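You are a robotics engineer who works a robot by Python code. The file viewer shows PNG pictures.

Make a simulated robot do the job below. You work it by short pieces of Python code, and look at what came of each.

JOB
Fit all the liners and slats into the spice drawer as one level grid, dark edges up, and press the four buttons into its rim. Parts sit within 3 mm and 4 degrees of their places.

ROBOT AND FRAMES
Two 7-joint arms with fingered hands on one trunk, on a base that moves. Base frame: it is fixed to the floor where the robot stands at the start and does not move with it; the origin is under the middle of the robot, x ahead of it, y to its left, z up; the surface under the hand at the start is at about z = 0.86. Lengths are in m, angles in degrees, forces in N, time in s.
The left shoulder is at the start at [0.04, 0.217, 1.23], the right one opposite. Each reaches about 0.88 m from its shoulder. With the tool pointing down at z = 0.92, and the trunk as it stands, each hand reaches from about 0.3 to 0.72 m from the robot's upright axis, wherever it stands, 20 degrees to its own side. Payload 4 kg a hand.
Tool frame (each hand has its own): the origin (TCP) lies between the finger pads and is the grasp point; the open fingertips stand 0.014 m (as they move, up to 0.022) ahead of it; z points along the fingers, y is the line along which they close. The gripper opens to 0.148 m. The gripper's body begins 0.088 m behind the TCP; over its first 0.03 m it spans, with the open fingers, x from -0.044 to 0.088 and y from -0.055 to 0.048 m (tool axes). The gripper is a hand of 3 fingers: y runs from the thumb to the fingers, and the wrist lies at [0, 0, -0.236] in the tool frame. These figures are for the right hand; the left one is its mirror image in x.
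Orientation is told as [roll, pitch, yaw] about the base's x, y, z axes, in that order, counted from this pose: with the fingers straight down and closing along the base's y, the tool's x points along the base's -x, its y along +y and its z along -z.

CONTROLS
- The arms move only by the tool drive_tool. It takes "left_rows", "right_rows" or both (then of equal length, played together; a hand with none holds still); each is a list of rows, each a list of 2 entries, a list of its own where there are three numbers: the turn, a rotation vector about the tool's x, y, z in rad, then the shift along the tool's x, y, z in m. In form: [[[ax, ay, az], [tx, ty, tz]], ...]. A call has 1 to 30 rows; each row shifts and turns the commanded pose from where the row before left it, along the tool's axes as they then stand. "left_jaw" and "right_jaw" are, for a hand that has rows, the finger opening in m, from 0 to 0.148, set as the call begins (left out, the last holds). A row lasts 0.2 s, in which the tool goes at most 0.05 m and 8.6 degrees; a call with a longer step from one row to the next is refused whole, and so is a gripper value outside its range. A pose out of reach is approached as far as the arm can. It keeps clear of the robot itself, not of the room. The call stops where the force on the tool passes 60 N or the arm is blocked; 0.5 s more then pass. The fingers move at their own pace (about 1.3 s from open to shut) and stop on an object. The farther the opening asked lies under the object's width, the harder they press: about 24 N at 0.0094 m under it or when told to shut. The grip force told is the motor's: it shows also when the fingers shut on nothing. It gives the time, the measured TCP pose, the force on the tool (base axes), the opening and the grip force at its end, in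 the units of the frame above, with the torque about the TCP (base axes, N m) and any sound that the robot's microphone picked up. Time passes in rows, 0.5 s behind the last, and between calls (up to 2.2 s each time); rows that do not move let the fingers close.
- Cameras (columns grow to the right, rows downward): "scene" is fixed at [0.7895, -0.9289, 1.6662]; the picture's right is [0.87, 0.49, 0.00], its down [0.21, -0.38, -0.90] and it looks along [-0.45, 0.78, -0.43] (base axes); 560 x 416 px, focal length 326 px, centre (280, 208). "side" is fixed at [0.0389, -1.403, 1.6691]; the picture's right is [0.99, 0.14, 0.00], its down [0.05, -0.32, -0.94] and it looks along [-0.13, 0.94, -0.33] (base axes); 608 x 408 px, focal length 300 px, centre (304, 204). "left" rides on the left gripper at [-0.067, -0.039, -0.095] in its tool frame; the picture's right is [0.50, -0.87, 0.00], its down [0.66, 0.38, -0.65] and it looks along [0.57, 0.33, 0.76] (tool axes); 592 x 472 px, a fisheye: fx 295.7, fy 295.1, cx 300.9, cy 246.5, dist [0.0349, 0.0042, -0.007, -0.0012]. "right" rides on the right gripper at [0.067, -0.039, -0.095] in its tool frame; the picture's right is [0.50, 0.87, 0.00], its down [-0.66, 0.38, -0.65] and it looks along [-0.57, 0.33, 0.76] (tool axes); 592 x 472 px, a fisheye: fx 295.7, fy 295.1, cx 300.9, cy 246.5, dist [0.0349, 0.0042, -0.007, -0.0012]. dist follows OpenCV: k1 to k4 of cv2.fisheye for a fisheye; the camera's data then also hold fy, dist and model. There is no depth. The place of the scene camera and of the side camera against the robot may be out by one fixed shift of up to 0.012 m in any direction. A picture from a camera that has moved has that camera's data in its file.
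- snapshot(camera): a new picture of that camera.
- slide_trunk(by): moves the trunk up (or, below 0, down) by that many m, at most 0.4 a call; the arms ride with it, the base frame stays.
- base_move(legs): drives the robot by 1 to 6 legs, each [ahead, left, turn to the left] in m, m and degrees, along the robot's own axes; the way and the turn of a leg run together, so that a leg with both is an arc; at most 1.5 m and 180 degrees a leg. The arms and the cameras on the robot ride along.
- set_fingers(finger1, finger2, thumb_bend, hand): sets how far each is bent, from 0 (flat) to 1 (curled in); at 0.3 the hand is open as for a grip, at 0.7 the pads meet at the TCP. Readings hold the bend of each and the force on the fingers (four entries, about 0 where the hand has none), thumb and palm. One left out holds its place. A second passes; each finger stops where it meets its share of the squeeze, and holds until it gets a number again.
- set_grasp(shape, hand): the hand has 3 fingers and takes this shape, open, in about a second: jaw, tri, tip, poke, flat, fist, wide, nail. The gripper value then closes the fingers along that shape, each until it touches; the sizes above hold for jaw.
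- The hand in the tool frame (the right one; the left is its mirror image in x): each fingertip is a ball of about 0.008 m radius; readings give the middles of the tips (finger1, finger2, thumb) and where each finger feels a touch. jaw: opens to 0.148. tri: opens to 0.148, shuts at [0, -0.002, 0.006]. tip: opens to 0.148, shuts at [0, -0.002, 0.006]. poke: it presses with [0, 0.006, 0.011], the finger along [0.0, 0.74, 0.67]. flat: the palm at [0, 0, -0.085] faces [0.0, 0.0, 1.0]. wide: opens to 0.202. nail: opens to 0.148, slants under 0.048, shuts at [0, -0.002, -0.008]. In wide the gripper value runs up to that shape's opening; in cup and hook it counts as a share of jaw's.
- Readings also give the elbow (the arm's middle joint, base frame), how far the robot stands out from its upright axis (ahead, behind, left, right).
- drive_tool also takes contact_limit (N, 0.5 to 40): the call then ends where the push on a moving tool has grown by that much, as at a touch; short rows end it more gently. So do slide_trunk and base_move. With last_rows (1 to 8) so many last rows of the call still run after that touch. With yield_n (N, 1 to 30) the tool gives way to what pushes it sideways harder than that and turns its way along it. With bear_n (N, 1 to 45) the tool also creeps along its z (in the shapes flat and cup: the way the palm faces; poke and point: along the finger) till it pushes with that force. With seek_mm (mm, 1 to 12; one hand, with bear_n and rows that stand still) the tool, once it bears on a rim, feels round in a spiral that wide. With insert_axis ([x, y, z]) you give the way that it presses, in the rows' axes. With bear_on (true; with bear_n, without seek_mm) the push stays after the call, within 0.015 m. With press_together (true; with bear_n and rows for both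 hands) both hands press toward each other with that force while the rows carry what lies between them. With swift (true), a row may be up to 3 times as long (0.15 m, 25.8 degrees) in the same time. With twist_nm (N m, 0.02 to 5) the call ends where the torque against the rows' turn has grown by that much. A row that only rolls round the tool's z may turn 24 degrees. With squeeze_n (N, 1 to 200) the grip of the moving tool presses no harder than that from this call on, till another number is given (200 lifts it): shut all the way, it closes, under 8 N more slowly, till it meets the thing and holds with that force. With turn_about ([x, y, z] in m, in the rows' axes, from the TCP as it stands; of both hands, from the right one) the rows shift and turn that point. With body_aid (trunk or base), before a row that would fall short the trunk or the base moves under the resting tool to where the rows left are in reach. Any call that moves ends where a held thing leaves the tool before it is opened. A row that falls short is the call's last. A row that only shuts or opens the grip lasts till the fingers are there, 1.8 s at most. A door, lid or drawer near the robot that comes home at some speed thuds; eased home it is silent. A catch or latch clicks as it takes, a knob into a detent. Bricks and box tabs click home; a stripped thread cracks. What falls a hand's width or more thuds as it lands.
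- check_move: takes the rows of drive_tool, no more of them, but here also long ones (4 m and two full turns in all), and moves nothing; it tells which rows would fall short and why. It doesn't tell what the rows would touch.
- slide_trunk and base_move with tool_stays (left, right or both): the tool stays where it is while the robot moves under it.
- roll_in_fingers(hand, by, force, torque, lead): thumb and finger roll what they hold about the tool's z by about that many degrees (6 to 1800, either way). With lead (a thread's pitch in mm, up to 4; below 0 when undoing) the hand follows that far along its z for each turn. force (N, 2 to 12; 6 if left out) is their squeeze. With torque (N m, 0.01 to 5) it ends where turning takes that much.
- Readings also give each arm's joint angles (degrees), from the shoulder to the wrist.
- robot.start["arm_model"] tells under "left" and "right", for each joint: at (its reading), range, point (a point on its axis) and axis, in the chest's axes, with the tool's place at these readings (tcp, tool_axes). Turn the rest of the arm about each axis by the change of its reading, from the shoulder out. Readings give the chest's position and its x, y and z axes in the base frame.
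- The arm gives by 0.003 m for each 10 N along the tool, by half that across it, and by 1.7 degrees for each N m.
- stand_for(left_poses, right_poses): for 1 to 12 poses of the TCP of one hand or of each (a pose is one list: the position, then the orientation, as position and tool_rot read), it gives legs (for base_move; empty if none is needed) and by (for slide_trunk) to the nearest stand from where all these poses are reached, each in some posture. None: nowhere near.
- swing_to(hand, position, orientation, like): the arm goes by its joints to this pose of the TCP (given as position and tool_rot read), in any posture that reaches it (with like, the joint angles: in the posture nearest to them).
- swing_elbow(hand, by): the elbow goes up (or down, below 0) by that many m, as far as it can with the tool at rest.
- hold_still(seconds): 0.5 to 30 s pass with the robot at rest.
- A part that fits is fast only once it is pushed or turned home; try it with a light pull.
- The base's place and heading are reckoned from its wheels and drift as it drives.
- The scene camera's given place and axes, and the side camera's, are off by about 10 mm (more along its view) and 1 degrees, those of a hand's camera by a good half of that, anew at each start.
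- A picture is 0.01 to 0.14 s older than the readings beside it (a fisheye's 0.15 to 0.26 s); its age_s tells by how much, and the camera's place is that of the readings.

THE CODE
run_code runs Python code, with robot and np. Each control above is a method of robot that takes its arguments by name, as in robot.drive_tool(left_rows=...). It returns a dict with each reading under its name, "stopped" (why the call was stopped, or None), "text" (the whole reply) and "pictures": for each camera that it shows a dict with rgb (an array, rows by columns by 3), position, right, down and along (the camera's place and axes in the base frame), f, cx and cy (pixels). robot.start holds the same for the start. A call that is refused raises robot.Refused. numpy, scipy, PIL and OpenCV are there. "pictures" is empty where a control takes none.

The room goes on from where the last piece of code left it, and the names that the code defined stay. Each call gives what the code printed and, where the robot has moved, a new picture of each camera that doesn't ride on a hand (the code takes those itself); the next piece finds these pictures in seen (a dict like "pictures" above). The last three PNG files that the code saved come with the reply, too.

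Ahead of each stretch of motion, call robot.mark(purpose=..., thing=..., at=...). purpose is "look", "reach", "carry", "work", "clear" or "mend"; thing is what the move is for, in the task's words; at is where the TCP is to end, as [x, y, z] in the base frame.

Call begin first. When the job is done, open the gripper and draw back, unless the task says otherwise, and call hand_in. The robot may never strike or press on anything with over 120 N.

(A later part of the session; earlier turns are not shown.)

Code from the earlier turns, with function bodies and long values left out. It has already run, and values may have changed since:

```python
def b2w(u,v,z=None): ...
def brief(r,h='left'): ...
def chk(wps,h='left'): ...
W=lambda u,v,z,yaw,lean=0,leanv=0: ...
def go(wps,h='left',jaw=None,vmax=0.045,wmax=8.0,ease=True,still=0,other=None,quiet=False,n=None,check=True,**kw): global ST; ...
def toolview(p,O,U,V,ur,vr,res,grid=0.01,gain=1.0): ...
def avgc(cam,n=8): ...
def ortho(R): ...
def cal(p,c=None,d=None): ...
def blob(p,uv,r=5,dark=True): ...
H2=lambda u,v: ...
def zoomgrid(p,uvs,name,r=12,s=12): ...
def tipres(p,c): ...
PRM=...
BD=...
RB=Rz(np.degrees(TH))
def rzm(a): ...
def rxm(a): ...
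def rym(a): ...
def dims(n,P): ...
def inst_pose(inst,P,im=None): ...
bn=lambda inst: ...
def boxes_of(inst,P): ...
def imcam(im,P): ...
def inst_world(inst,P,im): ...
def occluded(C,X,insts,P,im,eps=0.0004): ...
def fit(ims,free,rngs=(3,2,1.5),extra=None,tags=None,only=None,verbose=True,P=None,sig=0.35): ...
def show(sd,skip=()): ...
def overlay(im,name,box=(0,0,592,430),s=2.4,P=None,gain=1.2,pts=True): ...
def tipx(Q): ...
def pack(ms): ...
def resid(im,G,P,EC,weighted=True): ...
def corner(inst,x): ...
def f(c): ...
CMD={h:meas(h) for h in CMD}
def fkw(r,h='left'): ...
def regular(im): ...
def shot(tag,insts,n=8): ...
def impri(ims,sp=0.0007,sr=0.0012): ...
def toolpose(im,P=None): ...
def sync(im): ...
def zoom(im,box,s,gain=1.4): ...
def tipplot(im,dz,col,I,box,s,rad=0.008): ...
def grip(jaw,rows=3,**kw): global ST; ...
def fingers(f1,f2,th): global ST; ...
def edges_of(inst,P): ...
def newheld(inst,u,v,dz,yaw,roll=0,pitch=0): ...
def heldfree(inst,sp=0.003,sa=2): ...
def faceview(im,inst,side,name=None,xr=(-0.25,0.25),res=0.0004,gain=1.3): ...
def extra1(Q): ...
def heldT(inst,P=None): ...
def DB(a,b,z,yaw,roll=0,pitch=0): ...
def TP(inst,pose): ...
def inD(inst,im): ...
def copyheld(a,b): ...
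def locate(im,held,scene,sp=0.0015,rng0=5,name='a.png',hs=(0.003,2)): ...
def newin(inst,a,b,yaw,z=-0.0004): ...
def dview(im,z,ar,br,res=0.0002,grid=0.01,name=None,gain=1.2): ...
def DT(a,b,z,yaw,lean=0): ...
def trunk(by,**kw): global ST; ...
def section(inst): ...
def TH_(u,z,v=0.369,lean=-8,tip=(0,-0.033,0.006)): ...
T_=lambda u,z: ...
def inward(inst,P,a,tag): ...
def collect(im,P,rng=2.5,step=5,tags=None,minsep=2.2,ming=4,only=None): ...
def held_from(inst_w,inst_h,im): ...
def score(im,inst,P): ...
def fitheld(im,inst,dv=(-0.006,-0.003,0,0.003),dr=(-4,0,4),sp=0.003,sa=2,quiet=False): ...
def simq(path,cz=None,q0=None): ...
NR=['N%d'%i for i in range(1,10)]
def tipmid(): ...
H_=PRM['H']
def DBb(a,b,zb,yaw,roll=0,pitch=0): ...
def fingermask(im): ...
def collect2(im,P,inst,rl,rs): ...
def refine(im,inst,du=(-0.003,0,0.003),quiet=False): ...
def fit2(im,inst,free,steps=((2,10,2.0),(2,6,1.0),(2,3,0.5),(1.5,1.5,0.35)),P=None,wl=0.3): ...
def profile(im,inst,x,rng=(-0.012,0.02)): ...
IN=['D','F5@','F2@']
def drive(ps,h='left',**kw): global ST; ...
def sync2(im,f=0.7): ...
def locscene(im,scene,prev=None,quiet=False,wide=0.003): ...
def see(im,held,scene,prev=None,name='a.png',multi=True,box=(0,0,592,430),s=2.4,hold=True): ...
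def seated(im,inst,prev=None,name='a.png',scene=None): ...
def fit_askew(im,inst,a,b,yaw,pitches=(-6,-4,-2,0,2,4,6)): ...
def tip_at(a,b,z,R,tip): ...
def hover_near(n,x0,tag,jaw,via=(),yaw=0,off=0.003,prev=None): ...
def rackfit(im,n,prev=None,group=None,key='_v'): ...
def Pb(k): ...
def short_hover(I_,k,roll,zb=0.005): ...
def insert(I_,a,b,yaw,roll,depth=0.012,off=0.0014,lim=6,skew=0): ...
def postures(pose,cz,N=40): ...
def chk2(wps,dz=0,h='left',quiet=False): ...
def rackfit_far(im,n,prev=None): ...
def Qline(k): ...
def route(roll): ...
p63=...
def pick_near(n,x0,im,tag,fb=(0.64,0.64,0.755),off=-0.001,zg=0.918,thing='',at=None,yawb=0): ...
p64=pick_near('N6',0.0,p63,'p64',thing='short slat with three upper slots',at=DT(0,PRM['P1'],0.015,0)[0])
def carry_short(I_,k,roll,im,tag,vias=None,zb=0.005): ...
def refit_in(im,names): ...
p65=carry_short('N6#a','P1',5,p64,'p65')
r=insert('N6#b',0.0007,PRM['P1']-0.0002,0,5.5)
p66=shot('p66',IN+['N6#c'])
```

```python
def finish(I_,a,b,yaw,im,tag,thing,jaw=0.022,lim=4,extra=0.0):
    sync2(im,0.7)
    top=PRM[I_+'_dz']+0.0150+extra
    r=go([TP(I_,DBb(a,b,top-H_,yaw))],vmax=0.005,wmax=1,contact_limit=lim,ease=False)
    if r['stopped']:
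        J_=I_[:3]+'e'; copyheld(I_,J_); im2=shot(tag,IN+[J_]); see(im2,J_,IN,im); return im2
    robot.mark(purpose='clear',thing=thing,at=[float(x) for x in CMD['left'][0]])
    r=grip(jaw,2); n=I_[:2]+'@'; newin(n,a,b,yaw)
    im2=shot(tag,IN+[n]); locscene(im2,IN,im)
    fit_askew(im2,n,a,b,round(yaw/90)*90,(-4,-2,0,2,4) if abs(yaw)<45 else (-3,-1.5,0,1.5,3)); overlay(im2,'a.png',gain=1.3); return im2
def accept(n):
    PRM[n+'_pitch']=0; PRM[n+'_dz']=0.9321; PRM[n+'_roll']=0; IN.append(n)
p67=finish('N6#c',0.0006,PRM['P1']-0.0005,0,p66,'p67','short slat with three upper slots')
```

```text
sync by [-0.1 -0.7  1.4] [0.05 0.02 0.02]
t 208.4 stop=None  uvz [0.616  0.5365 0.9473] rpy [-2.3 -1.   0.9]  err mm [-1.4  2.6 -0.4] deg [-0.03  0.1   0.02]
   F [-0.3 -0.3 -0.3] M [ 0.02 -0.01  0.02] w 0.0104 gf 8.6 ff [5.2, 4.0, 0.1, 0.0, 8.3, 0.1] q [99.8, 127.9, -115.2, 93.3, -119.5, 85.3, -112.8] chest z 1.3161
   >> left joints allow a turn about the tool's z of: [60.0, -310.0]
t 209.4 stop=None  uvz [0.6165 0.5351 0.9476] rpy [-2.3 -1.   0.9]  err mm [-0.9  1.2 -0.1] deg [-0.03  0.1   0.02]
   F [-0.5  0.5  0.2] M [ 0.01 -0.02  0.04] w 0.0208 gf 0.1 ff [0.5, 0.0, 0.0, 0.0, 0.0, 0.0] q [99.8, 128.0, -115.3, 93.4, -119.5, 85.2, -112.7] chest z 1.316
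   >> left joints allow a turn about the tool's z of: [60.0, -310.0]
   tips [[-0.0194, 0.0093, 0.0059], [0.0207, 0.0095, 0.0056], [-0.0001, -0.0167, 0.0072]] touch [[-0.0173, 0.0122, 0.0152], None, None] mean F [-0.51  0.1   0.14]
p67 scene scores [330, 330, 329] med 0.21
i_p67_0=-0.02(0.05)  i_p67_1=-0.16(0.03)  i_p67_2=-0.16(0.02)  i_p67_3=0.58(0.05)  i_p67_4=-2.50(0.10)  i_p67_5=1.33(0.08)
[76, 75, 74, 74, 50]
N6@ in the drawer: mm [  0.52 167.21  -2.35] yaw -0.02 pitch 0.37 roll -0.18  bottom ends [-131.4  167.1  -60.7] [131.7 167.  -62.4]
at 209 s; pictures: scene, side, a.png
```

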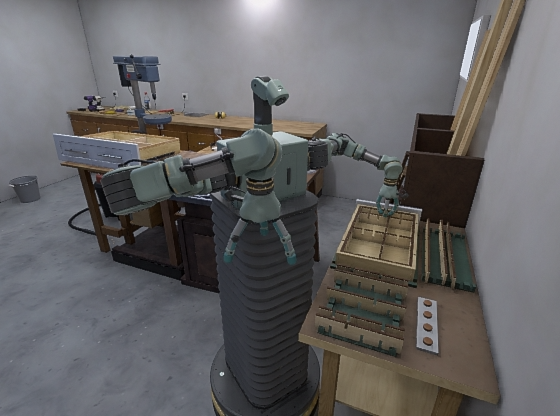

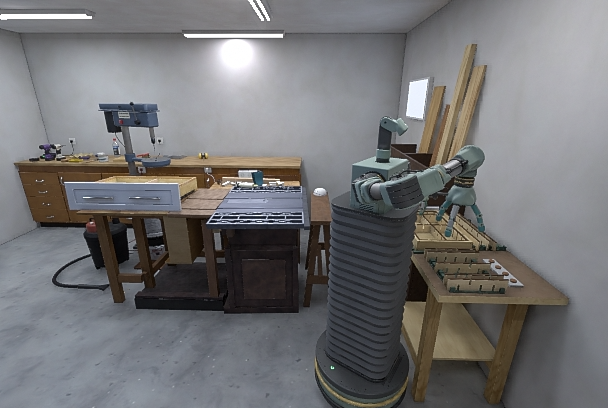

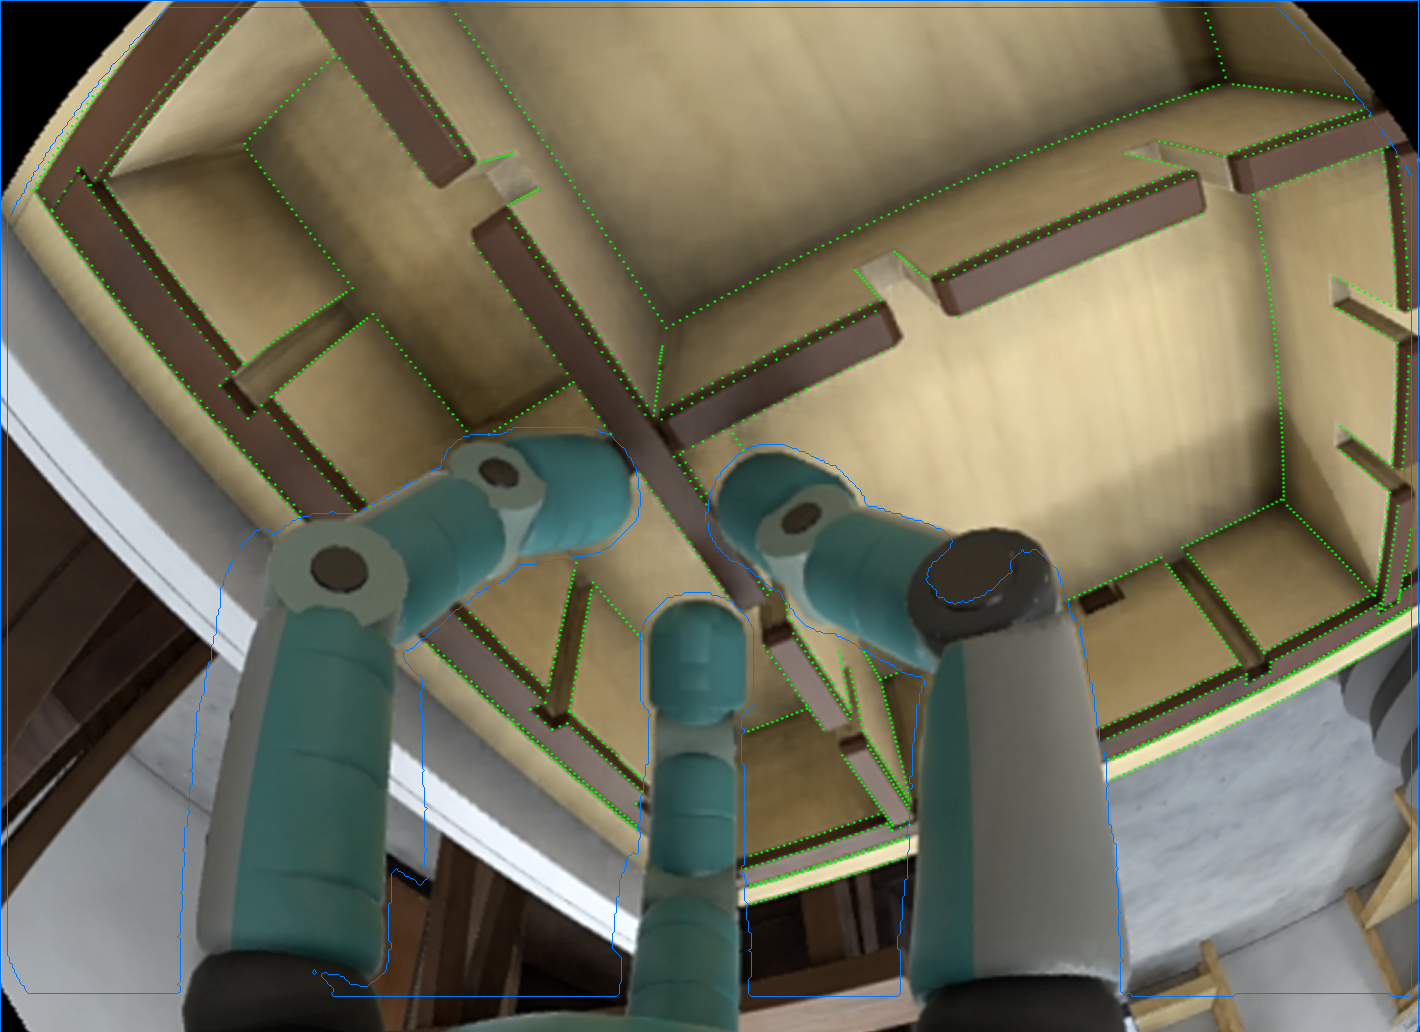

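```python
accept('N6@'); sync2(p67,0.4)
robot.mark(purpose='reach',thing='second short slat with three upper slots',at=[float(x) for x in b2w(0.6125,-0.205,0.918)])
p0,R_=CMD['left']
p68=hover_near('N2',0.0,'p68',0.022,via=[(p0+b2w(0,-0.012,0.02),R_),W(0.63,0.35,0.985,0),W(0.638,0.165,0.985,0),W(0.62,-0.08,0.98,0)],off=0.0035)
```

```text
sync by [-0.3 -0.4  0.3] [-0.07 -0.03 -0.04]
t 214.3 stop=None  uvz [ 0.6136 -0.1982  0.9477] rpy [0.2 0.4 0.3]  err mm [1.3 2.9 0.7] deg [0.2  0.4  0.45]
   F [ 0.  -0.8  0.9] M [-0.   -0.03 -0.03] w 0.0221 gf 0.0 ff [0.0, 0.1, 0.0, 0.0, 0.0, 0.0] q [85.3, 21.7, -108.1, 98.9, -122.0, 84.4, -0.9] chest z 1.3174
   >> left joints allow a turn about the tool's z of: [180.0, -200.0]
p68 scene scores [347, 347, 347] med 0.19
i_p68_0=-0.03(0.04)  i_p68_1=-0.17(0.08)  i_p68_2=0.11(0.03)  i_p68_3=-1.00(0.22)  i_p68_4=-1.77(0.04)  i_p68_5=1.25(0.17)
N1 -240.7 roll 2.0; N2 -204.6 roll -0.1; N5 -96.7 roll -2.0; N8 11.1 roll -0.0; N9 46.8 roll -0.7;
[[-0.0171, 0.0093, 0.0065], [0.0171, 0.0094, 0.0057], [0.0, -0.019, 0.0065]]
at 214 s; pictures: scene, side, a.png
```

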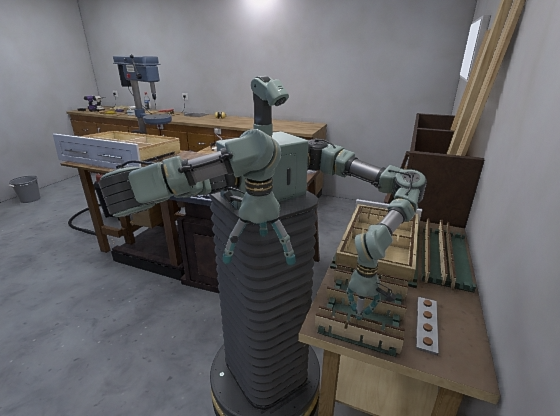

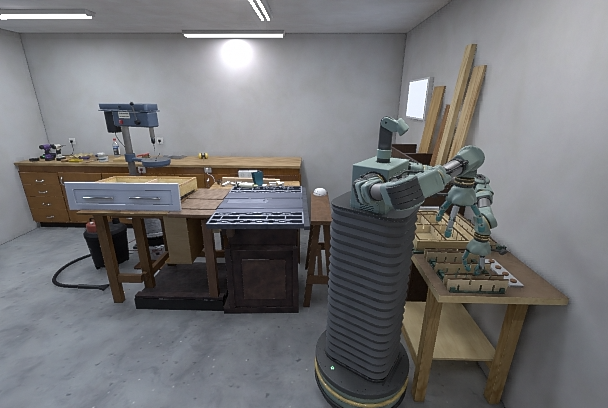

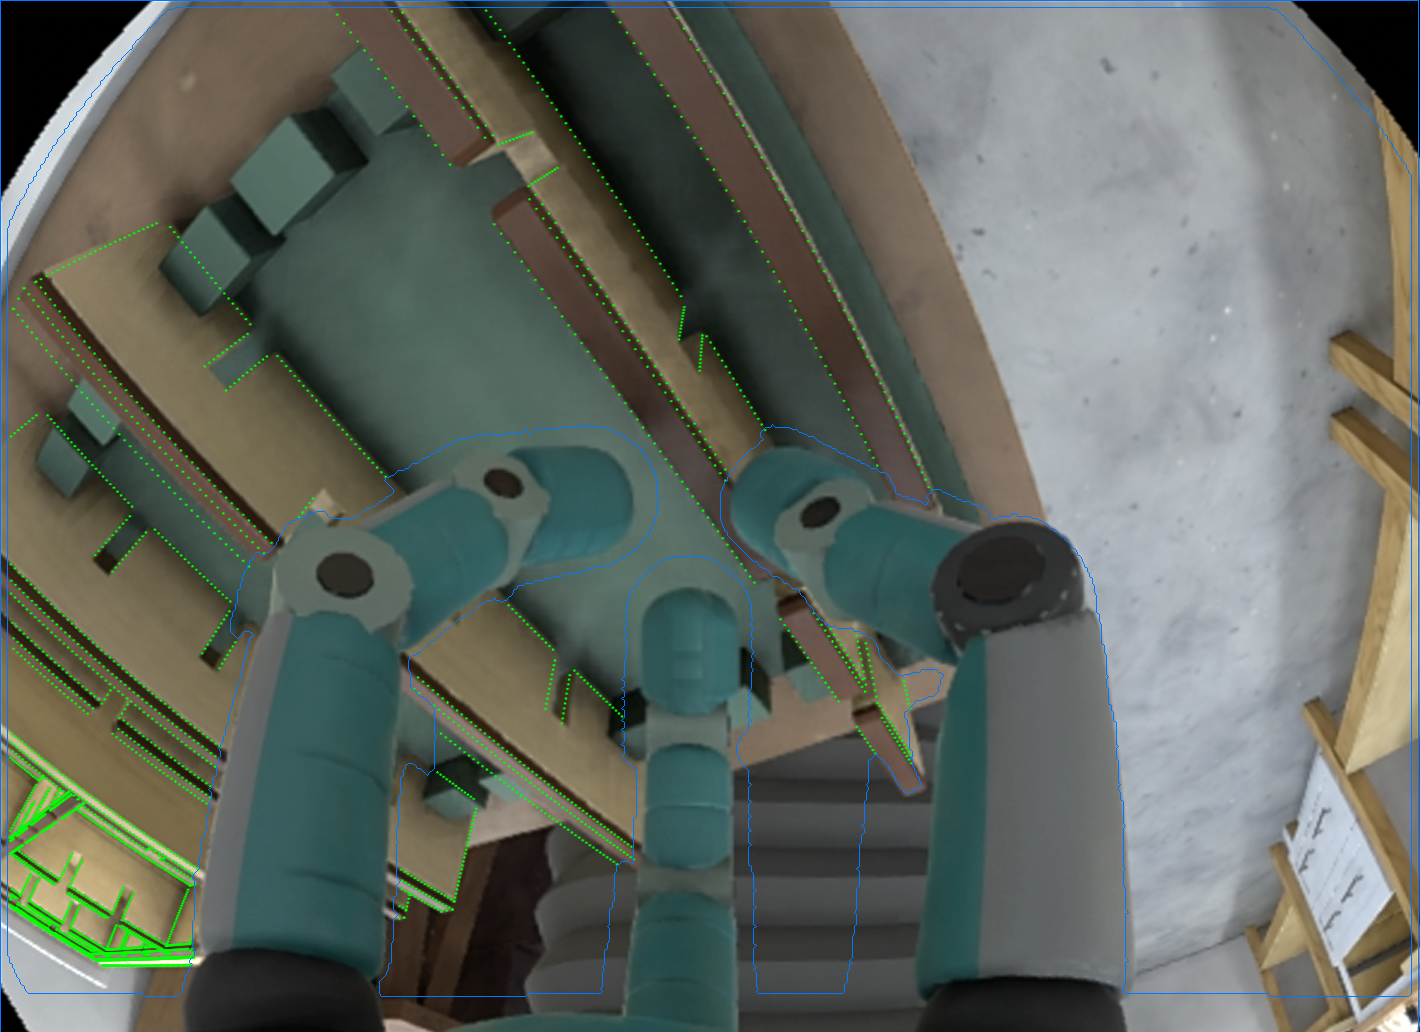

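```python
p69=pick_near('N2',0.0,p68,'p69',fb=(0.643,0.643,0.755),off=0.0,zg=0.9185,thing='second short slat with three upper slots',at=DT(0,PRM['P7'],0.015,0)[0])
```

```text
sync by [0.1 0.8 1.1] [0.06 0.12 0.41]
t 216.3 stop=None  uvz [ 0.6146 -0.2029  0.9195] rpy [-0.1  0.2 -0.2]  err mm [2.2 1.7 1. ] deg [-0.1   0.2  -0.05]
   F [-0.9  0.8  1.4] M [0.01 0.06 0.02] w 0.0221 gf 0.1 ff [0.0, 0.0, 0.0, 0.0, 0.4, 0.0] q [82.1, 20.5, -109.0, 95.8, -123.7, 81.8, -1.2] chest z 1.3174
   >> left joints allow a turn about the tool's z of: [180.0, -200.0]
t 217.6 stop=None  uvz [ 0.6134 -0.2043  0.9184] rpy [-0.3  0.2 -0.2]  err mm [ 1.   0.3 -0.1] deg [-0.3   0.2  -0.05]
   F [ 0.6 -2.7 -0.5] M [-0.01 -0.02  0.05] w 0.0099 gf 19.4 ff [9.1, 8.8, 0.0, 0.0, 20.6, 0.0] q [82.1, 20.4, -108.9, 95.8, -123.7, 81.7, -1.2] chest z 1.3174
   bend [0.63, 0.63, 0.7] tips [[-0.0166, 0.0107, 0.0068], [0.017, 0.0103, 0.006], [0.0002, -0.0065, 0.0053]] touch [[-0.0169, 0.0058, 0.0066], [0.0169, 0.0051, 0.0057], [-0.0003, -0.0029, 0.0058]]
relief -2.689292243967741
t 220.1 stop=None  uvz [ 0.6133 -0.2042  0.9965] rpy [-0.2  0.2 -0.2]  err mm [1.  2.6 0. ] deg [-0.2   0.2  -0.05]
   F [-0.1  0.9 -0.7] M [-0.01 -0.01  0.02] w 0.0092 gf 19.0 ff [10.0, 9.3, 0.0, 0.0, 19.1, 0.1] q [90.5, 21.9, -106.2, 100.9, -118.6, 87.9, -2.5] chest z 1.3174
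   >> left joints allow a turn about the tool's z of: [170.0, -200.0]
[0.63, 0.63, 0.71] [[-0.0167, 0.013, 0.0066], [0.0175, 0.0126, 0.0048], [0.0001, -0.0055, 0.0042]] [[-0.0161, 0.008, 0.0054], [0.0168, 0.0085, 0.005], [-0.0002, 0.0001, 0.0048]]
p69 scene scores [335, 331] med 0.22
i_p69_0=-0.16(0.05)  i_p69_1=-0.07(0.07)  i_p69_2=0.14(0.04)  i_p69_3=-0.73(0.29)  i_p69_4=-0.84(0.08)  i_p69_5=-0.15(0.23)
scores [(112, 38), (112, 38), (112, 38)]
N2#a_u=-0.54(0.05)  N2#a_v=6.79(0.08)  N2#a_dz=8.34(0.16)  N2#a_yaw=-0.22(0.06)  N2#a_roll=-6.12(0.10)  N2#a_pitch=1.60(0.13)
N2#a in the drawer: mm [   0.67 -563.37   71.24] yaw 0.01 pitch 1.71 roll -6.51  bottom ends [-132.6 -570.1   16.4] [ 130.4 -570.1    8.5]
at 220 s; pictures: scene, side, a.png
```

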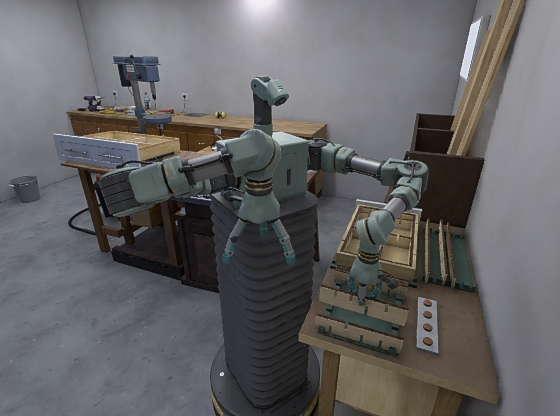

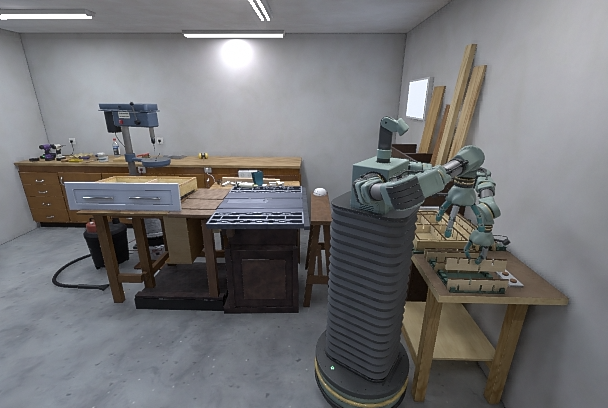

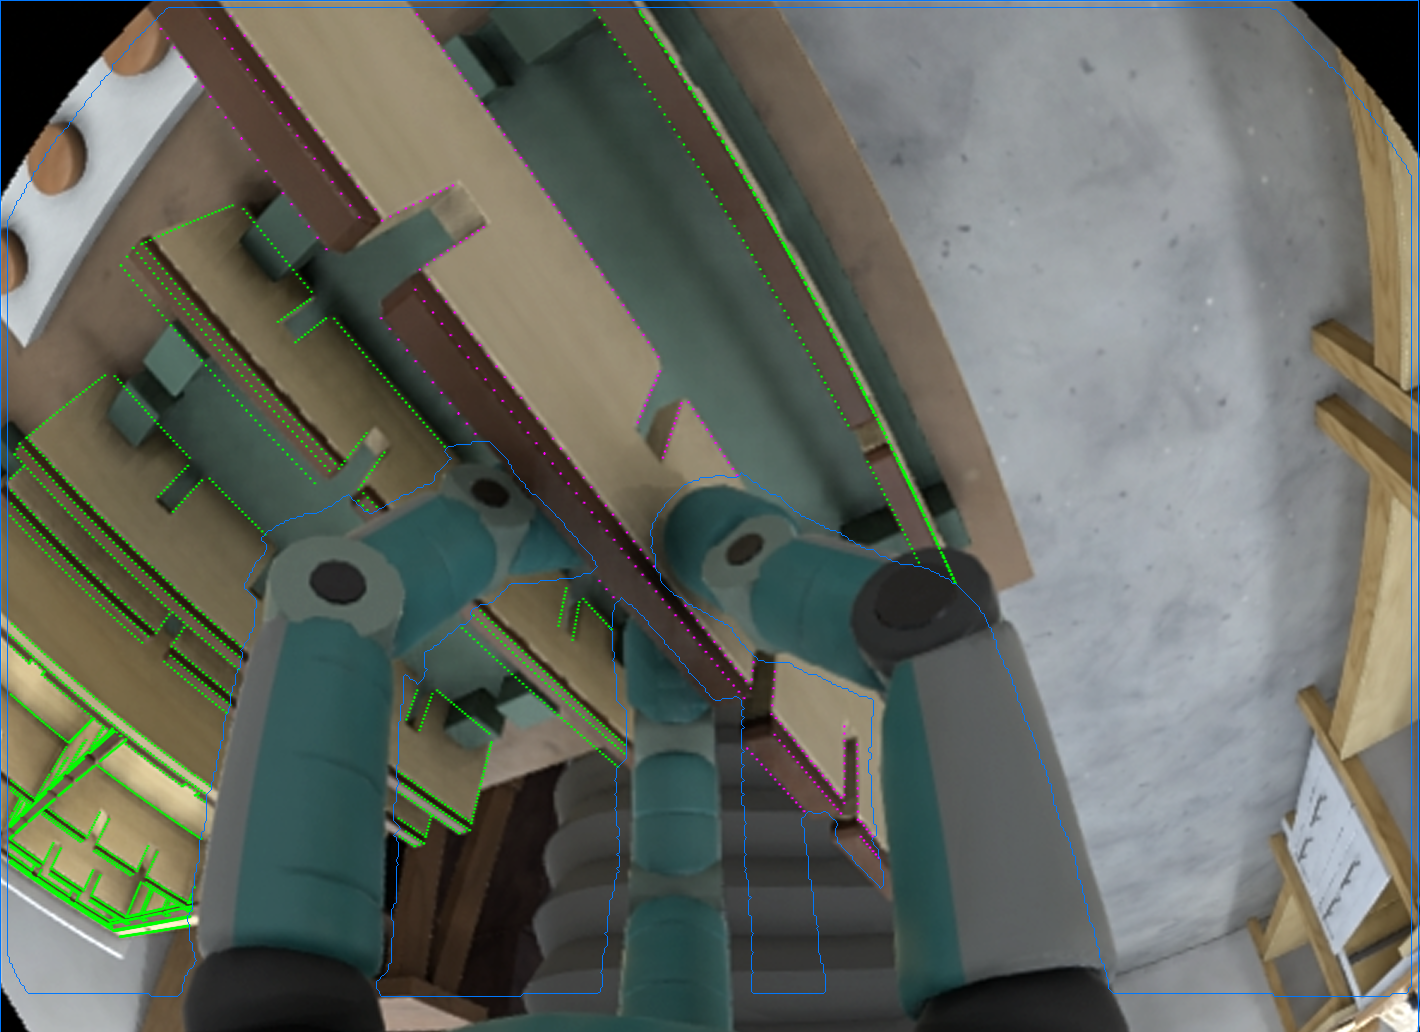

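```python
p70=carry_short('N2#a','P7',-6,p69,'p70',zb=0.007)
refit_in(p70,['N3@','N7@','N4@','F6@','N6@']); inD('N2#b',p70)
```

```text
sync by [ 0.5  0.9 -0.5] [-0.23  0.07  0.05]
t 223.6 stop=None  uvz [0.6165 0.1882 0.9928] rpy [ 0.2 -1.5 -0.3]  err mm [1.2 0.6 2.5] deg [ 0.08  0.1  -0.21]
   F [ 0.  -0.6 -1.6] M [ 0.01 -0.04  0.  ] w 0.0092 gf 18.9 ff [9.8, 9.2, 0.0, 0.0, 19.0, 0.0] q [100.9, 91.5, -123.2, 140.8, -136.5, 91.1, -31.5] chest z 1.3167
   >> left joints allow a turn about the tool's z of: [140.0, -200.0]
p70 scene scores [371, 371] med 0.16
i_p70_0=0.33(0.04)  i_p70_1=-0.03(0.05)  i_p70_2=-0.11(0.03)  i_p70_3=-0.18(0.15)  i_p70_4=-0.36(0.09)  i_p70_5=1.01(0.13)
scores [(95, 37), (78, 33), (78, 33)]
N2#b_u=-0.19(0.06)  N2#b_v=6.56(0.08)  N2#b_dz=8.22(0.17)  N2#b_yaw=-0.16(0.06)  N2#b_roll=-5.44(0.11)  N2#b_pitch=1.75(0.13)
N2#b in the drawer: mm [   1.56 -170.14   68.37] yaw -0.29 pitch 0.21 roll -4.90  bottom ends [-130.2 -174.5    9.9] [ 132.8 -175.9    8.9]
[0.63, 0.63, 0.71] [[-0.0167, 0.013, 0.0066], [0.0175, 0.0126, 0.0048], [-0.0005, -0.0054, 0.0045]]
p70 523 median |r| 0.11 px
N3@ a0.4 b-232.7 y0.02  N7@ a1.0 b232.6 y0.00  N4@ a0.8 b-8.3 y0.00  F6@ a17.0 b-0.2 y-0.06  N6@ a0.7 b167.0 y-0.04
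N2#b in the drawer: mm [   1.86 -170.     68.63] yaw -0.26 pitch 0.23 roll -4.95  bottom ends [-129.9 -174.5   10.2] [ 133.1 -175.7    9.1]
at 224 s; pictures: scene, side, a.png
```

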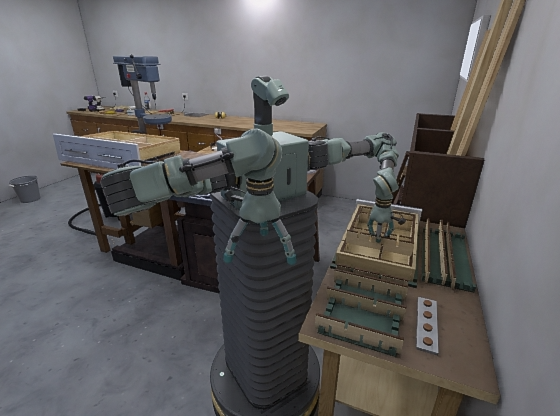

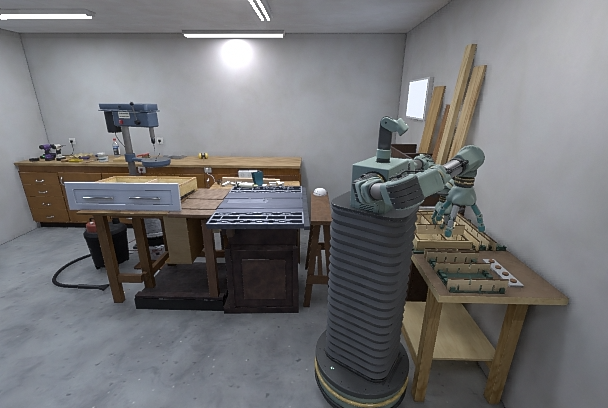

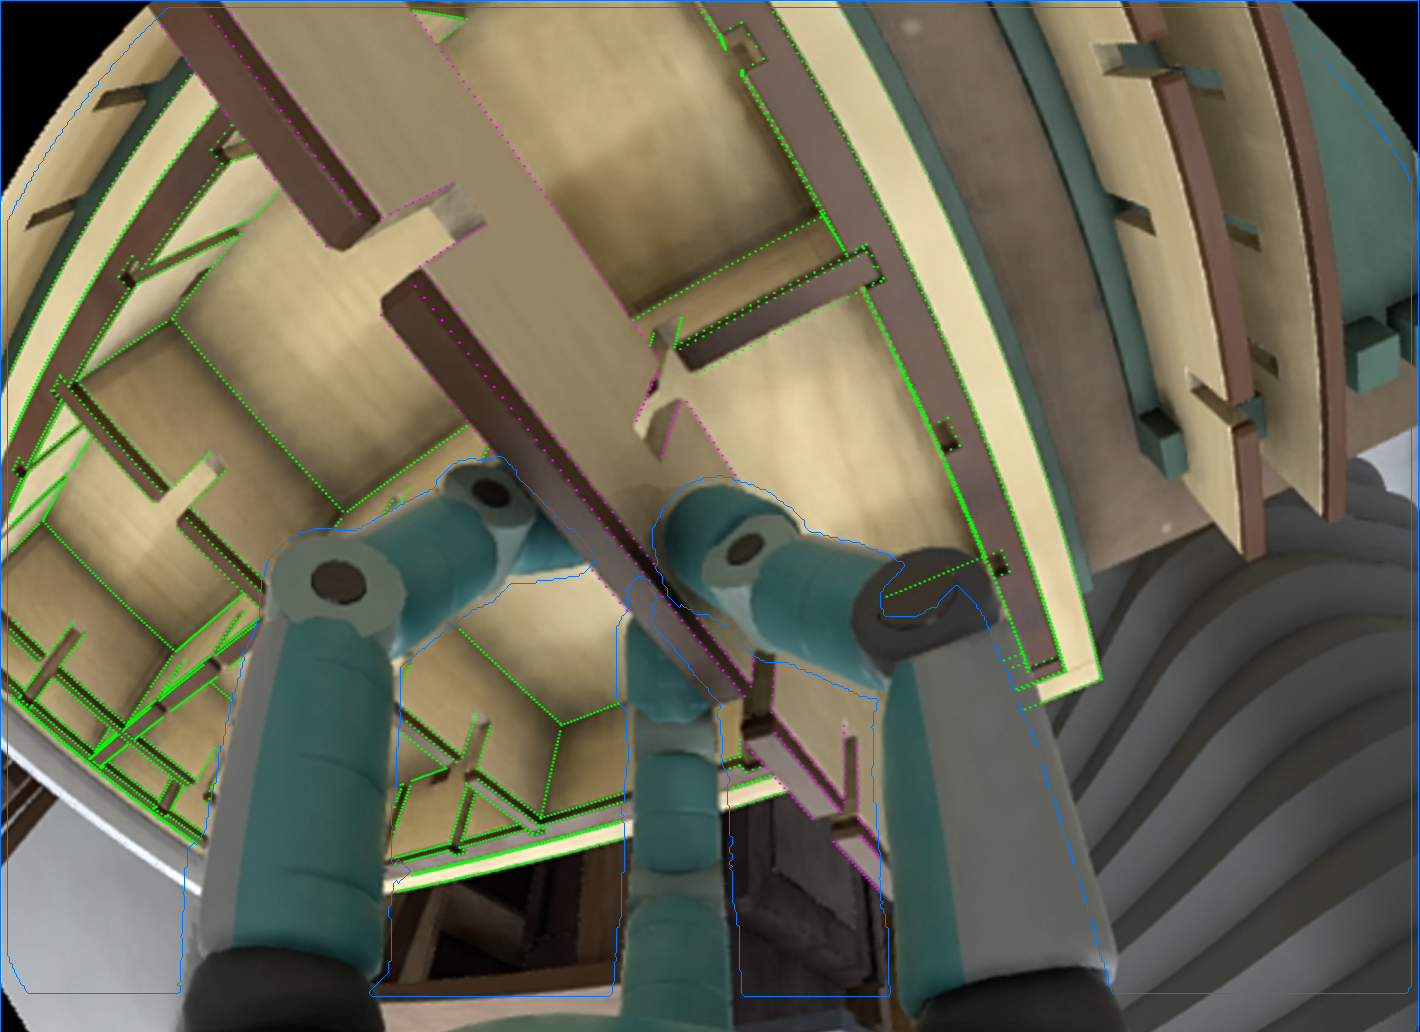

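```python
def enter(I_,a,b,yaw,roll,im,tag,**kw):
    sync2(im,0.9); r=insert(I_,a,b,yaw,roll,**kw); J_=I_[:3]+chr(ord(I_[3])+1); copyheld(I_,J_)
    im2=shot(tag,IN+[J_]); see(im2,J_,IN,im); print(r['left_bend'],r['left_fingertips']); return im2
p71=enter('N2#b',0.0008,PRM['P7']-0.0002,0,-5.5,p70,'p71')
```

```text
sync by [1.1 0.8 2.5] [ 0.33  0.07 -0.29]
t 226.7 stop=None  uvz [0.6158 0.1857 0.9691] rpy [ 3.8 -1.6 -0.2]  err mm [ 0.4  0.8 -2.2] deg [-0.26  0.15  0.06]
   F [-0.6 -0.7 -0.7] M [0.02 0.01 0.03] w 0.0092 gf 18.8 ff [9.7, 9.3, 0.0, 0.0, 18.9, 0.1] q [96.9, 85.8, -125.6, 139.7, -140.6, 89.6, -24.6] chest z 1.3167
   >> left joints allow a turn about the tool's z of: [150.0, -200.0]
p71 scene scores [440, 440, 440] med 0.13
i_p71_0=-0.16(0.04)  i_p71_1=-0.25(0.04)  i_p71_2=-0.01(0.02)  i_p71_3=0.28(0.08)  i_p71_4=-2.35(0.06)  i_p71_5=3.37(0.11)
scores [(87, 36), (87, 36), (71, 29)]
N2#c_u=-0.20(0.06)  N2#c_v=6.41(0.08)  N2#c_dz=8.26(0.18)  N2#c_yaw=-0.20(0.06)  N2#c_roll=-4.86(0.12)  N2#c_pitch=1.74(0.13)
N2#c in the drawer: mm [   1.49 -174.79   47.67] yaw 0.02 pitch -0.12 roll -1.26  bottom ends [-129.9 -176.1  -11.8] [ 133.1 -176.   -11.2]
[0.63, 0.63, 0.71] [[-0.0167, 0.013, 0.0066], [0.0175, 0.0126, 0.0048], [-0.0005, -0.0054, 0.0045]]
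at 227 s; pictures: scene, side, a.png
```

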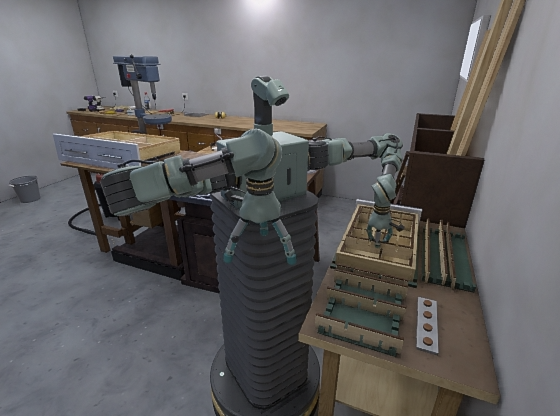

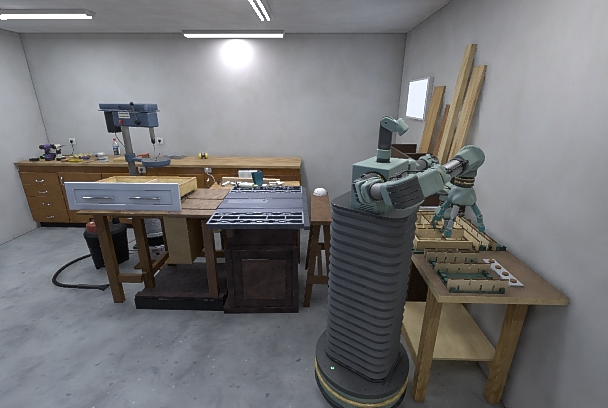

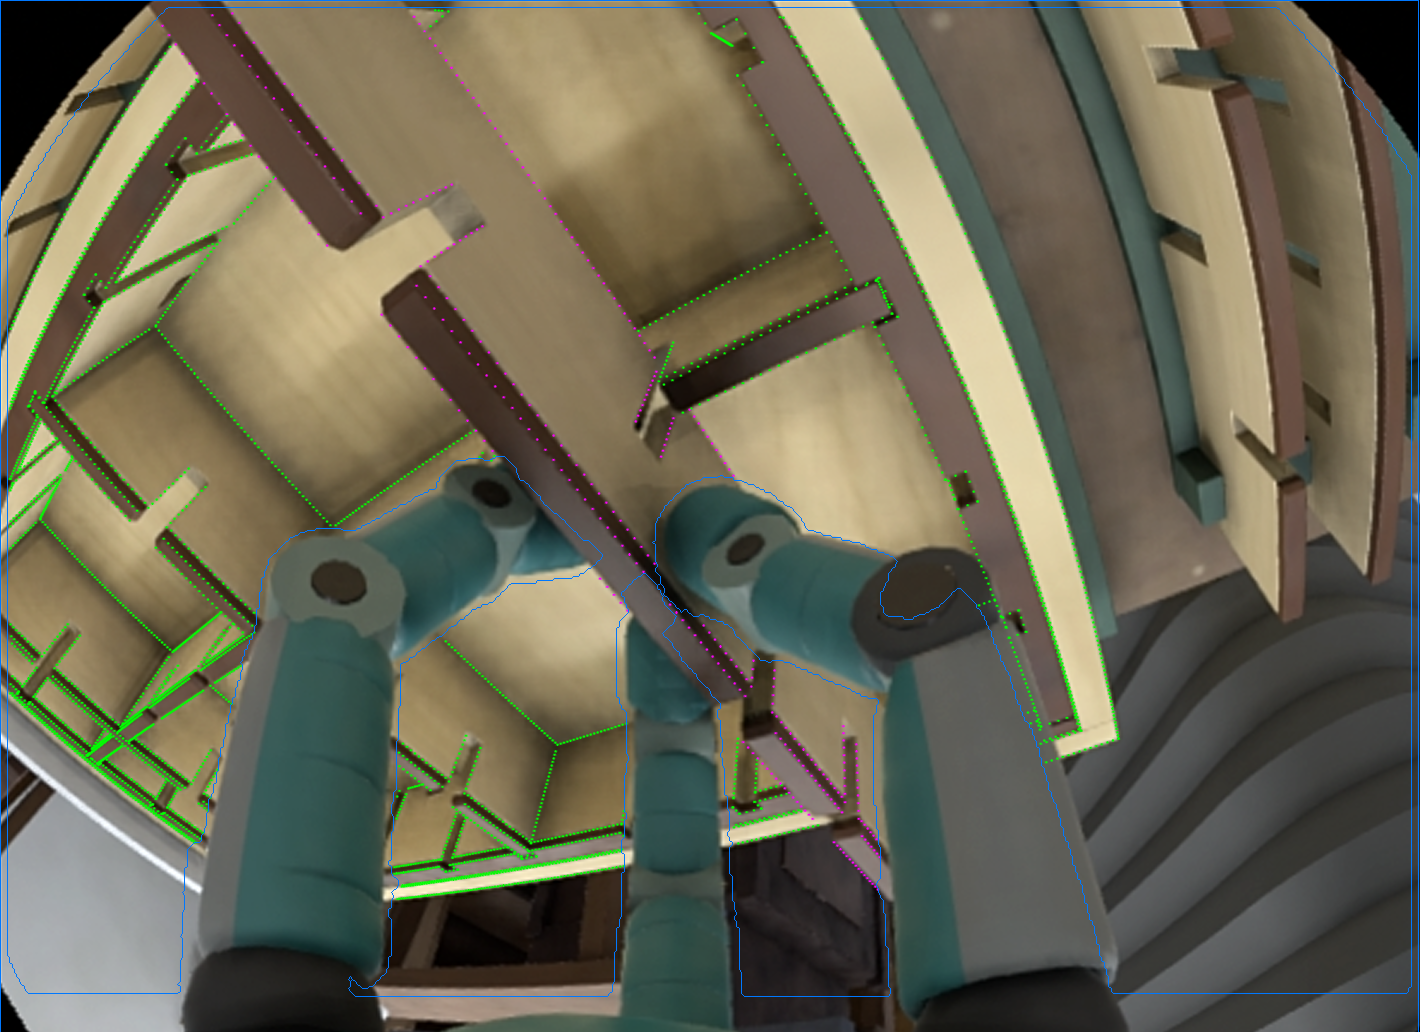

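```python
p72=finish('N2#c',0.0008,PRM['P7']-0.0004,0,p71,'p72','second short slat with three upper slots')
```

```text
sync by [ 0.5 -0.4  0.3] [-0.33 -0.08  0.04]
t 228.4 stop=stopped in row 5 (left hand): the force on the tool changed by as much as was asked; the commanded pose now lies on the row's line, as far along as the tool got  uvz [0.6132 0.1849 0.9508] rpy [ 4.9 -1.7 -0.2]  err mm [-2.3  1.4  3.5] deg [0.04 0.05 0.06]
   F [-2.5 -0.6 -0.9] M [-0.01 -0.05 -0.05] w 0.0088 gf 19.5 ff [10.1, 9.3, 0.0, 0.0, 19.7, 0.0] q [94.0, 83.4, -126.4, 138.8, -142.6, 88.0, -21.4] chest z 1.3134
   >> left joints allow a turn about the tool's z of: [150.0, -190.0]
   >> stopped in row 5 (left hand): the force on the tool changed by as much as was asked; the commanded pose now lies on the row's line, as far along as the tool got
p72 scene scores [442, 442, 442] med 0.12
i_p72_0=0.04(0.03)  i_p72_1=-0.29(0.03)  i_p72_2=-0.02(0.02)  i_p72_3=0.75(0.06)  i_p72_4=-2.18(0.04)  i_p72_5=2.40(0.10)
scores [(71, 28), (67, 23), (67, 23)]
N2#e_u=-1.28(0.06)  N2#e_v=5.97(0.10)  N2#e_dz=8.80(0.24)  N2#e_yaw=0.04(0.07)  N2#e_roll=-4.15(0.13)  N2#e_pitch=-2.18(0.14)
N2#e in the drawer: mm [  -1.42 -176.53   29.45] yaw -0.04 pitch -4.16 roll 0.76  bottom ends [-128.3 -175.7  -39.1] [ 134.1 -175.8  -20.1]
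at 228 s; pictures: scene, side, a.png
```

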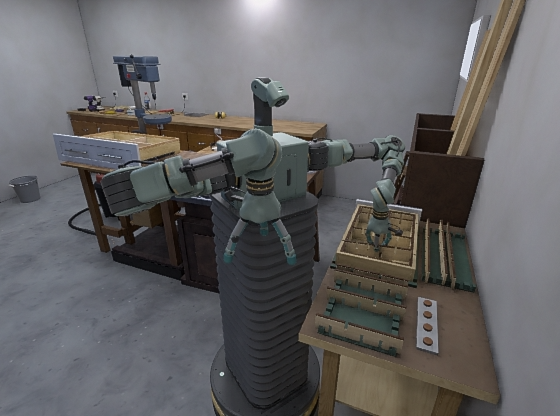

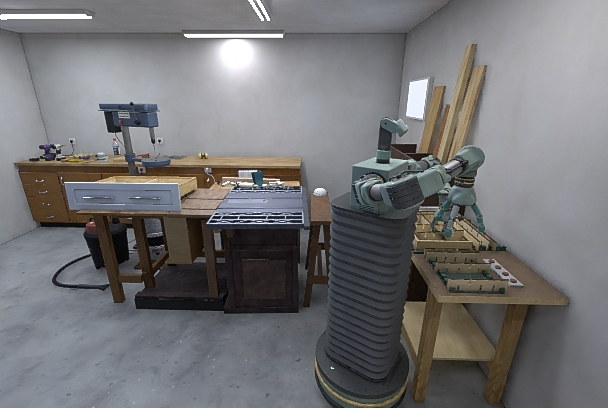

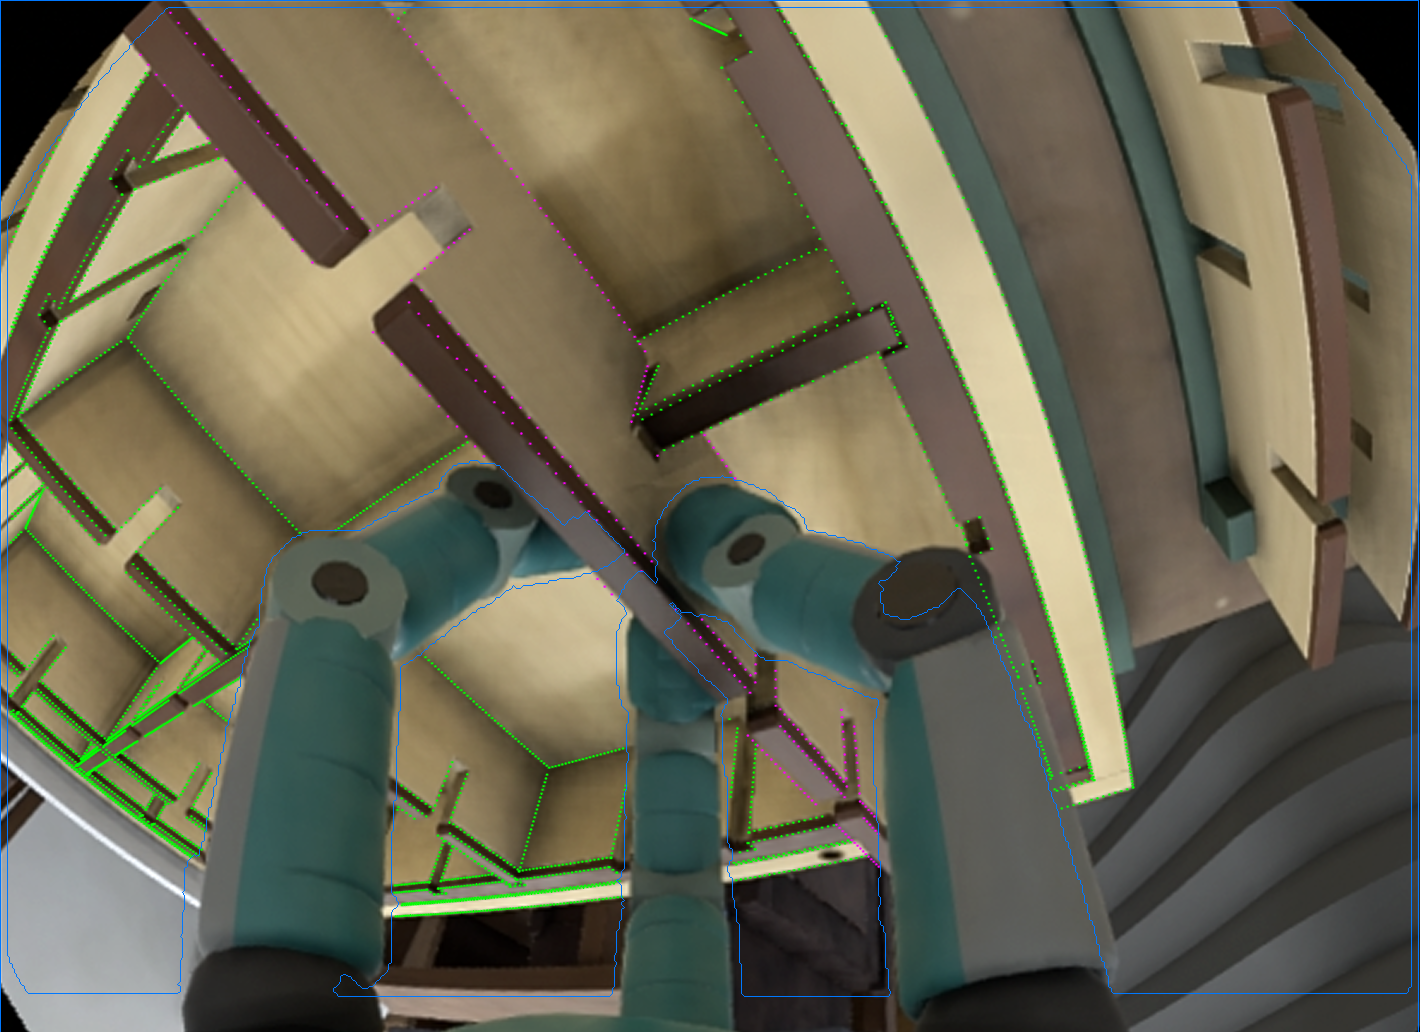

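```python
sync2(p72,0.5)
I_='N2#e'
r=go([TP(I_,DBb(0.0,PRM['P7']-0.0003,-0.031,0)),TP(I_,DBb(0.0,PRM['P7']-0.0003,-0.035,0))],vmax=0.003,wmax=1.2,contact_limit=8,ease=False)
copyheld('N2#e','N2#f'); p73=shot('p73',IN+['N2#f']); see(p73,'N2#f',IN,p72)
```

```text
sync by [ 0.6 -0.8  1.1] [ 0.   -0.14  0.  ]
t 229.9 stop=None  uvz [0.616  0.1843 0.9476] rpy [ 4.1  2.5 -0.2]  err mm [ 0.9  0.4 -0.1] deg [-0.05  0.33 -0.01]
   F [-3.7  0.   0. ] M [ 0.02 -0.02  0.  ] w 0.0085 gf 19.3 ff [10.2, 9.5, 0.1, 0.1, 19.4, 0.0] q [94.0, 83.5, -125.6, 134.9, -135.5, 85.3, -26.0] chest z 1.3134
   >> left joints allow a turn about the tool's z of: [150.0, -200.0]
p73 scene scores [403, 403, 403] med 0.16
i_p73_0=0.04(0.04)  i_p73_1=-0.28(0.04)  i_p73_2=-0.04(0.02)  i_p73_3=-0.35(0.08)  i_p73_4=-0.86(0.04)  i_p73_5=2.28(0.11)
scores [(66, 24), (65, 24), (63, 24)]
N2#f_u=-2.65(0.05)  N2#f_v=6.08(0.11)  N2#f_dz=7.74(0.25)  N2#f_yaw=0.27(0.08)  N2#f_roll=-4.21(0.14)  N2#f_pitch=-3.82(0.15)
N2#f in the drawer: mm [  -0.78 -175.63   25.02] yaw 0.05 pitch -1.62 roll -0.16  bottom ends [-130.6 -175.9  -37.9] [ 132.4 -175.7  -30.4]
at 230 s; pictures: scene, side, a.png
```

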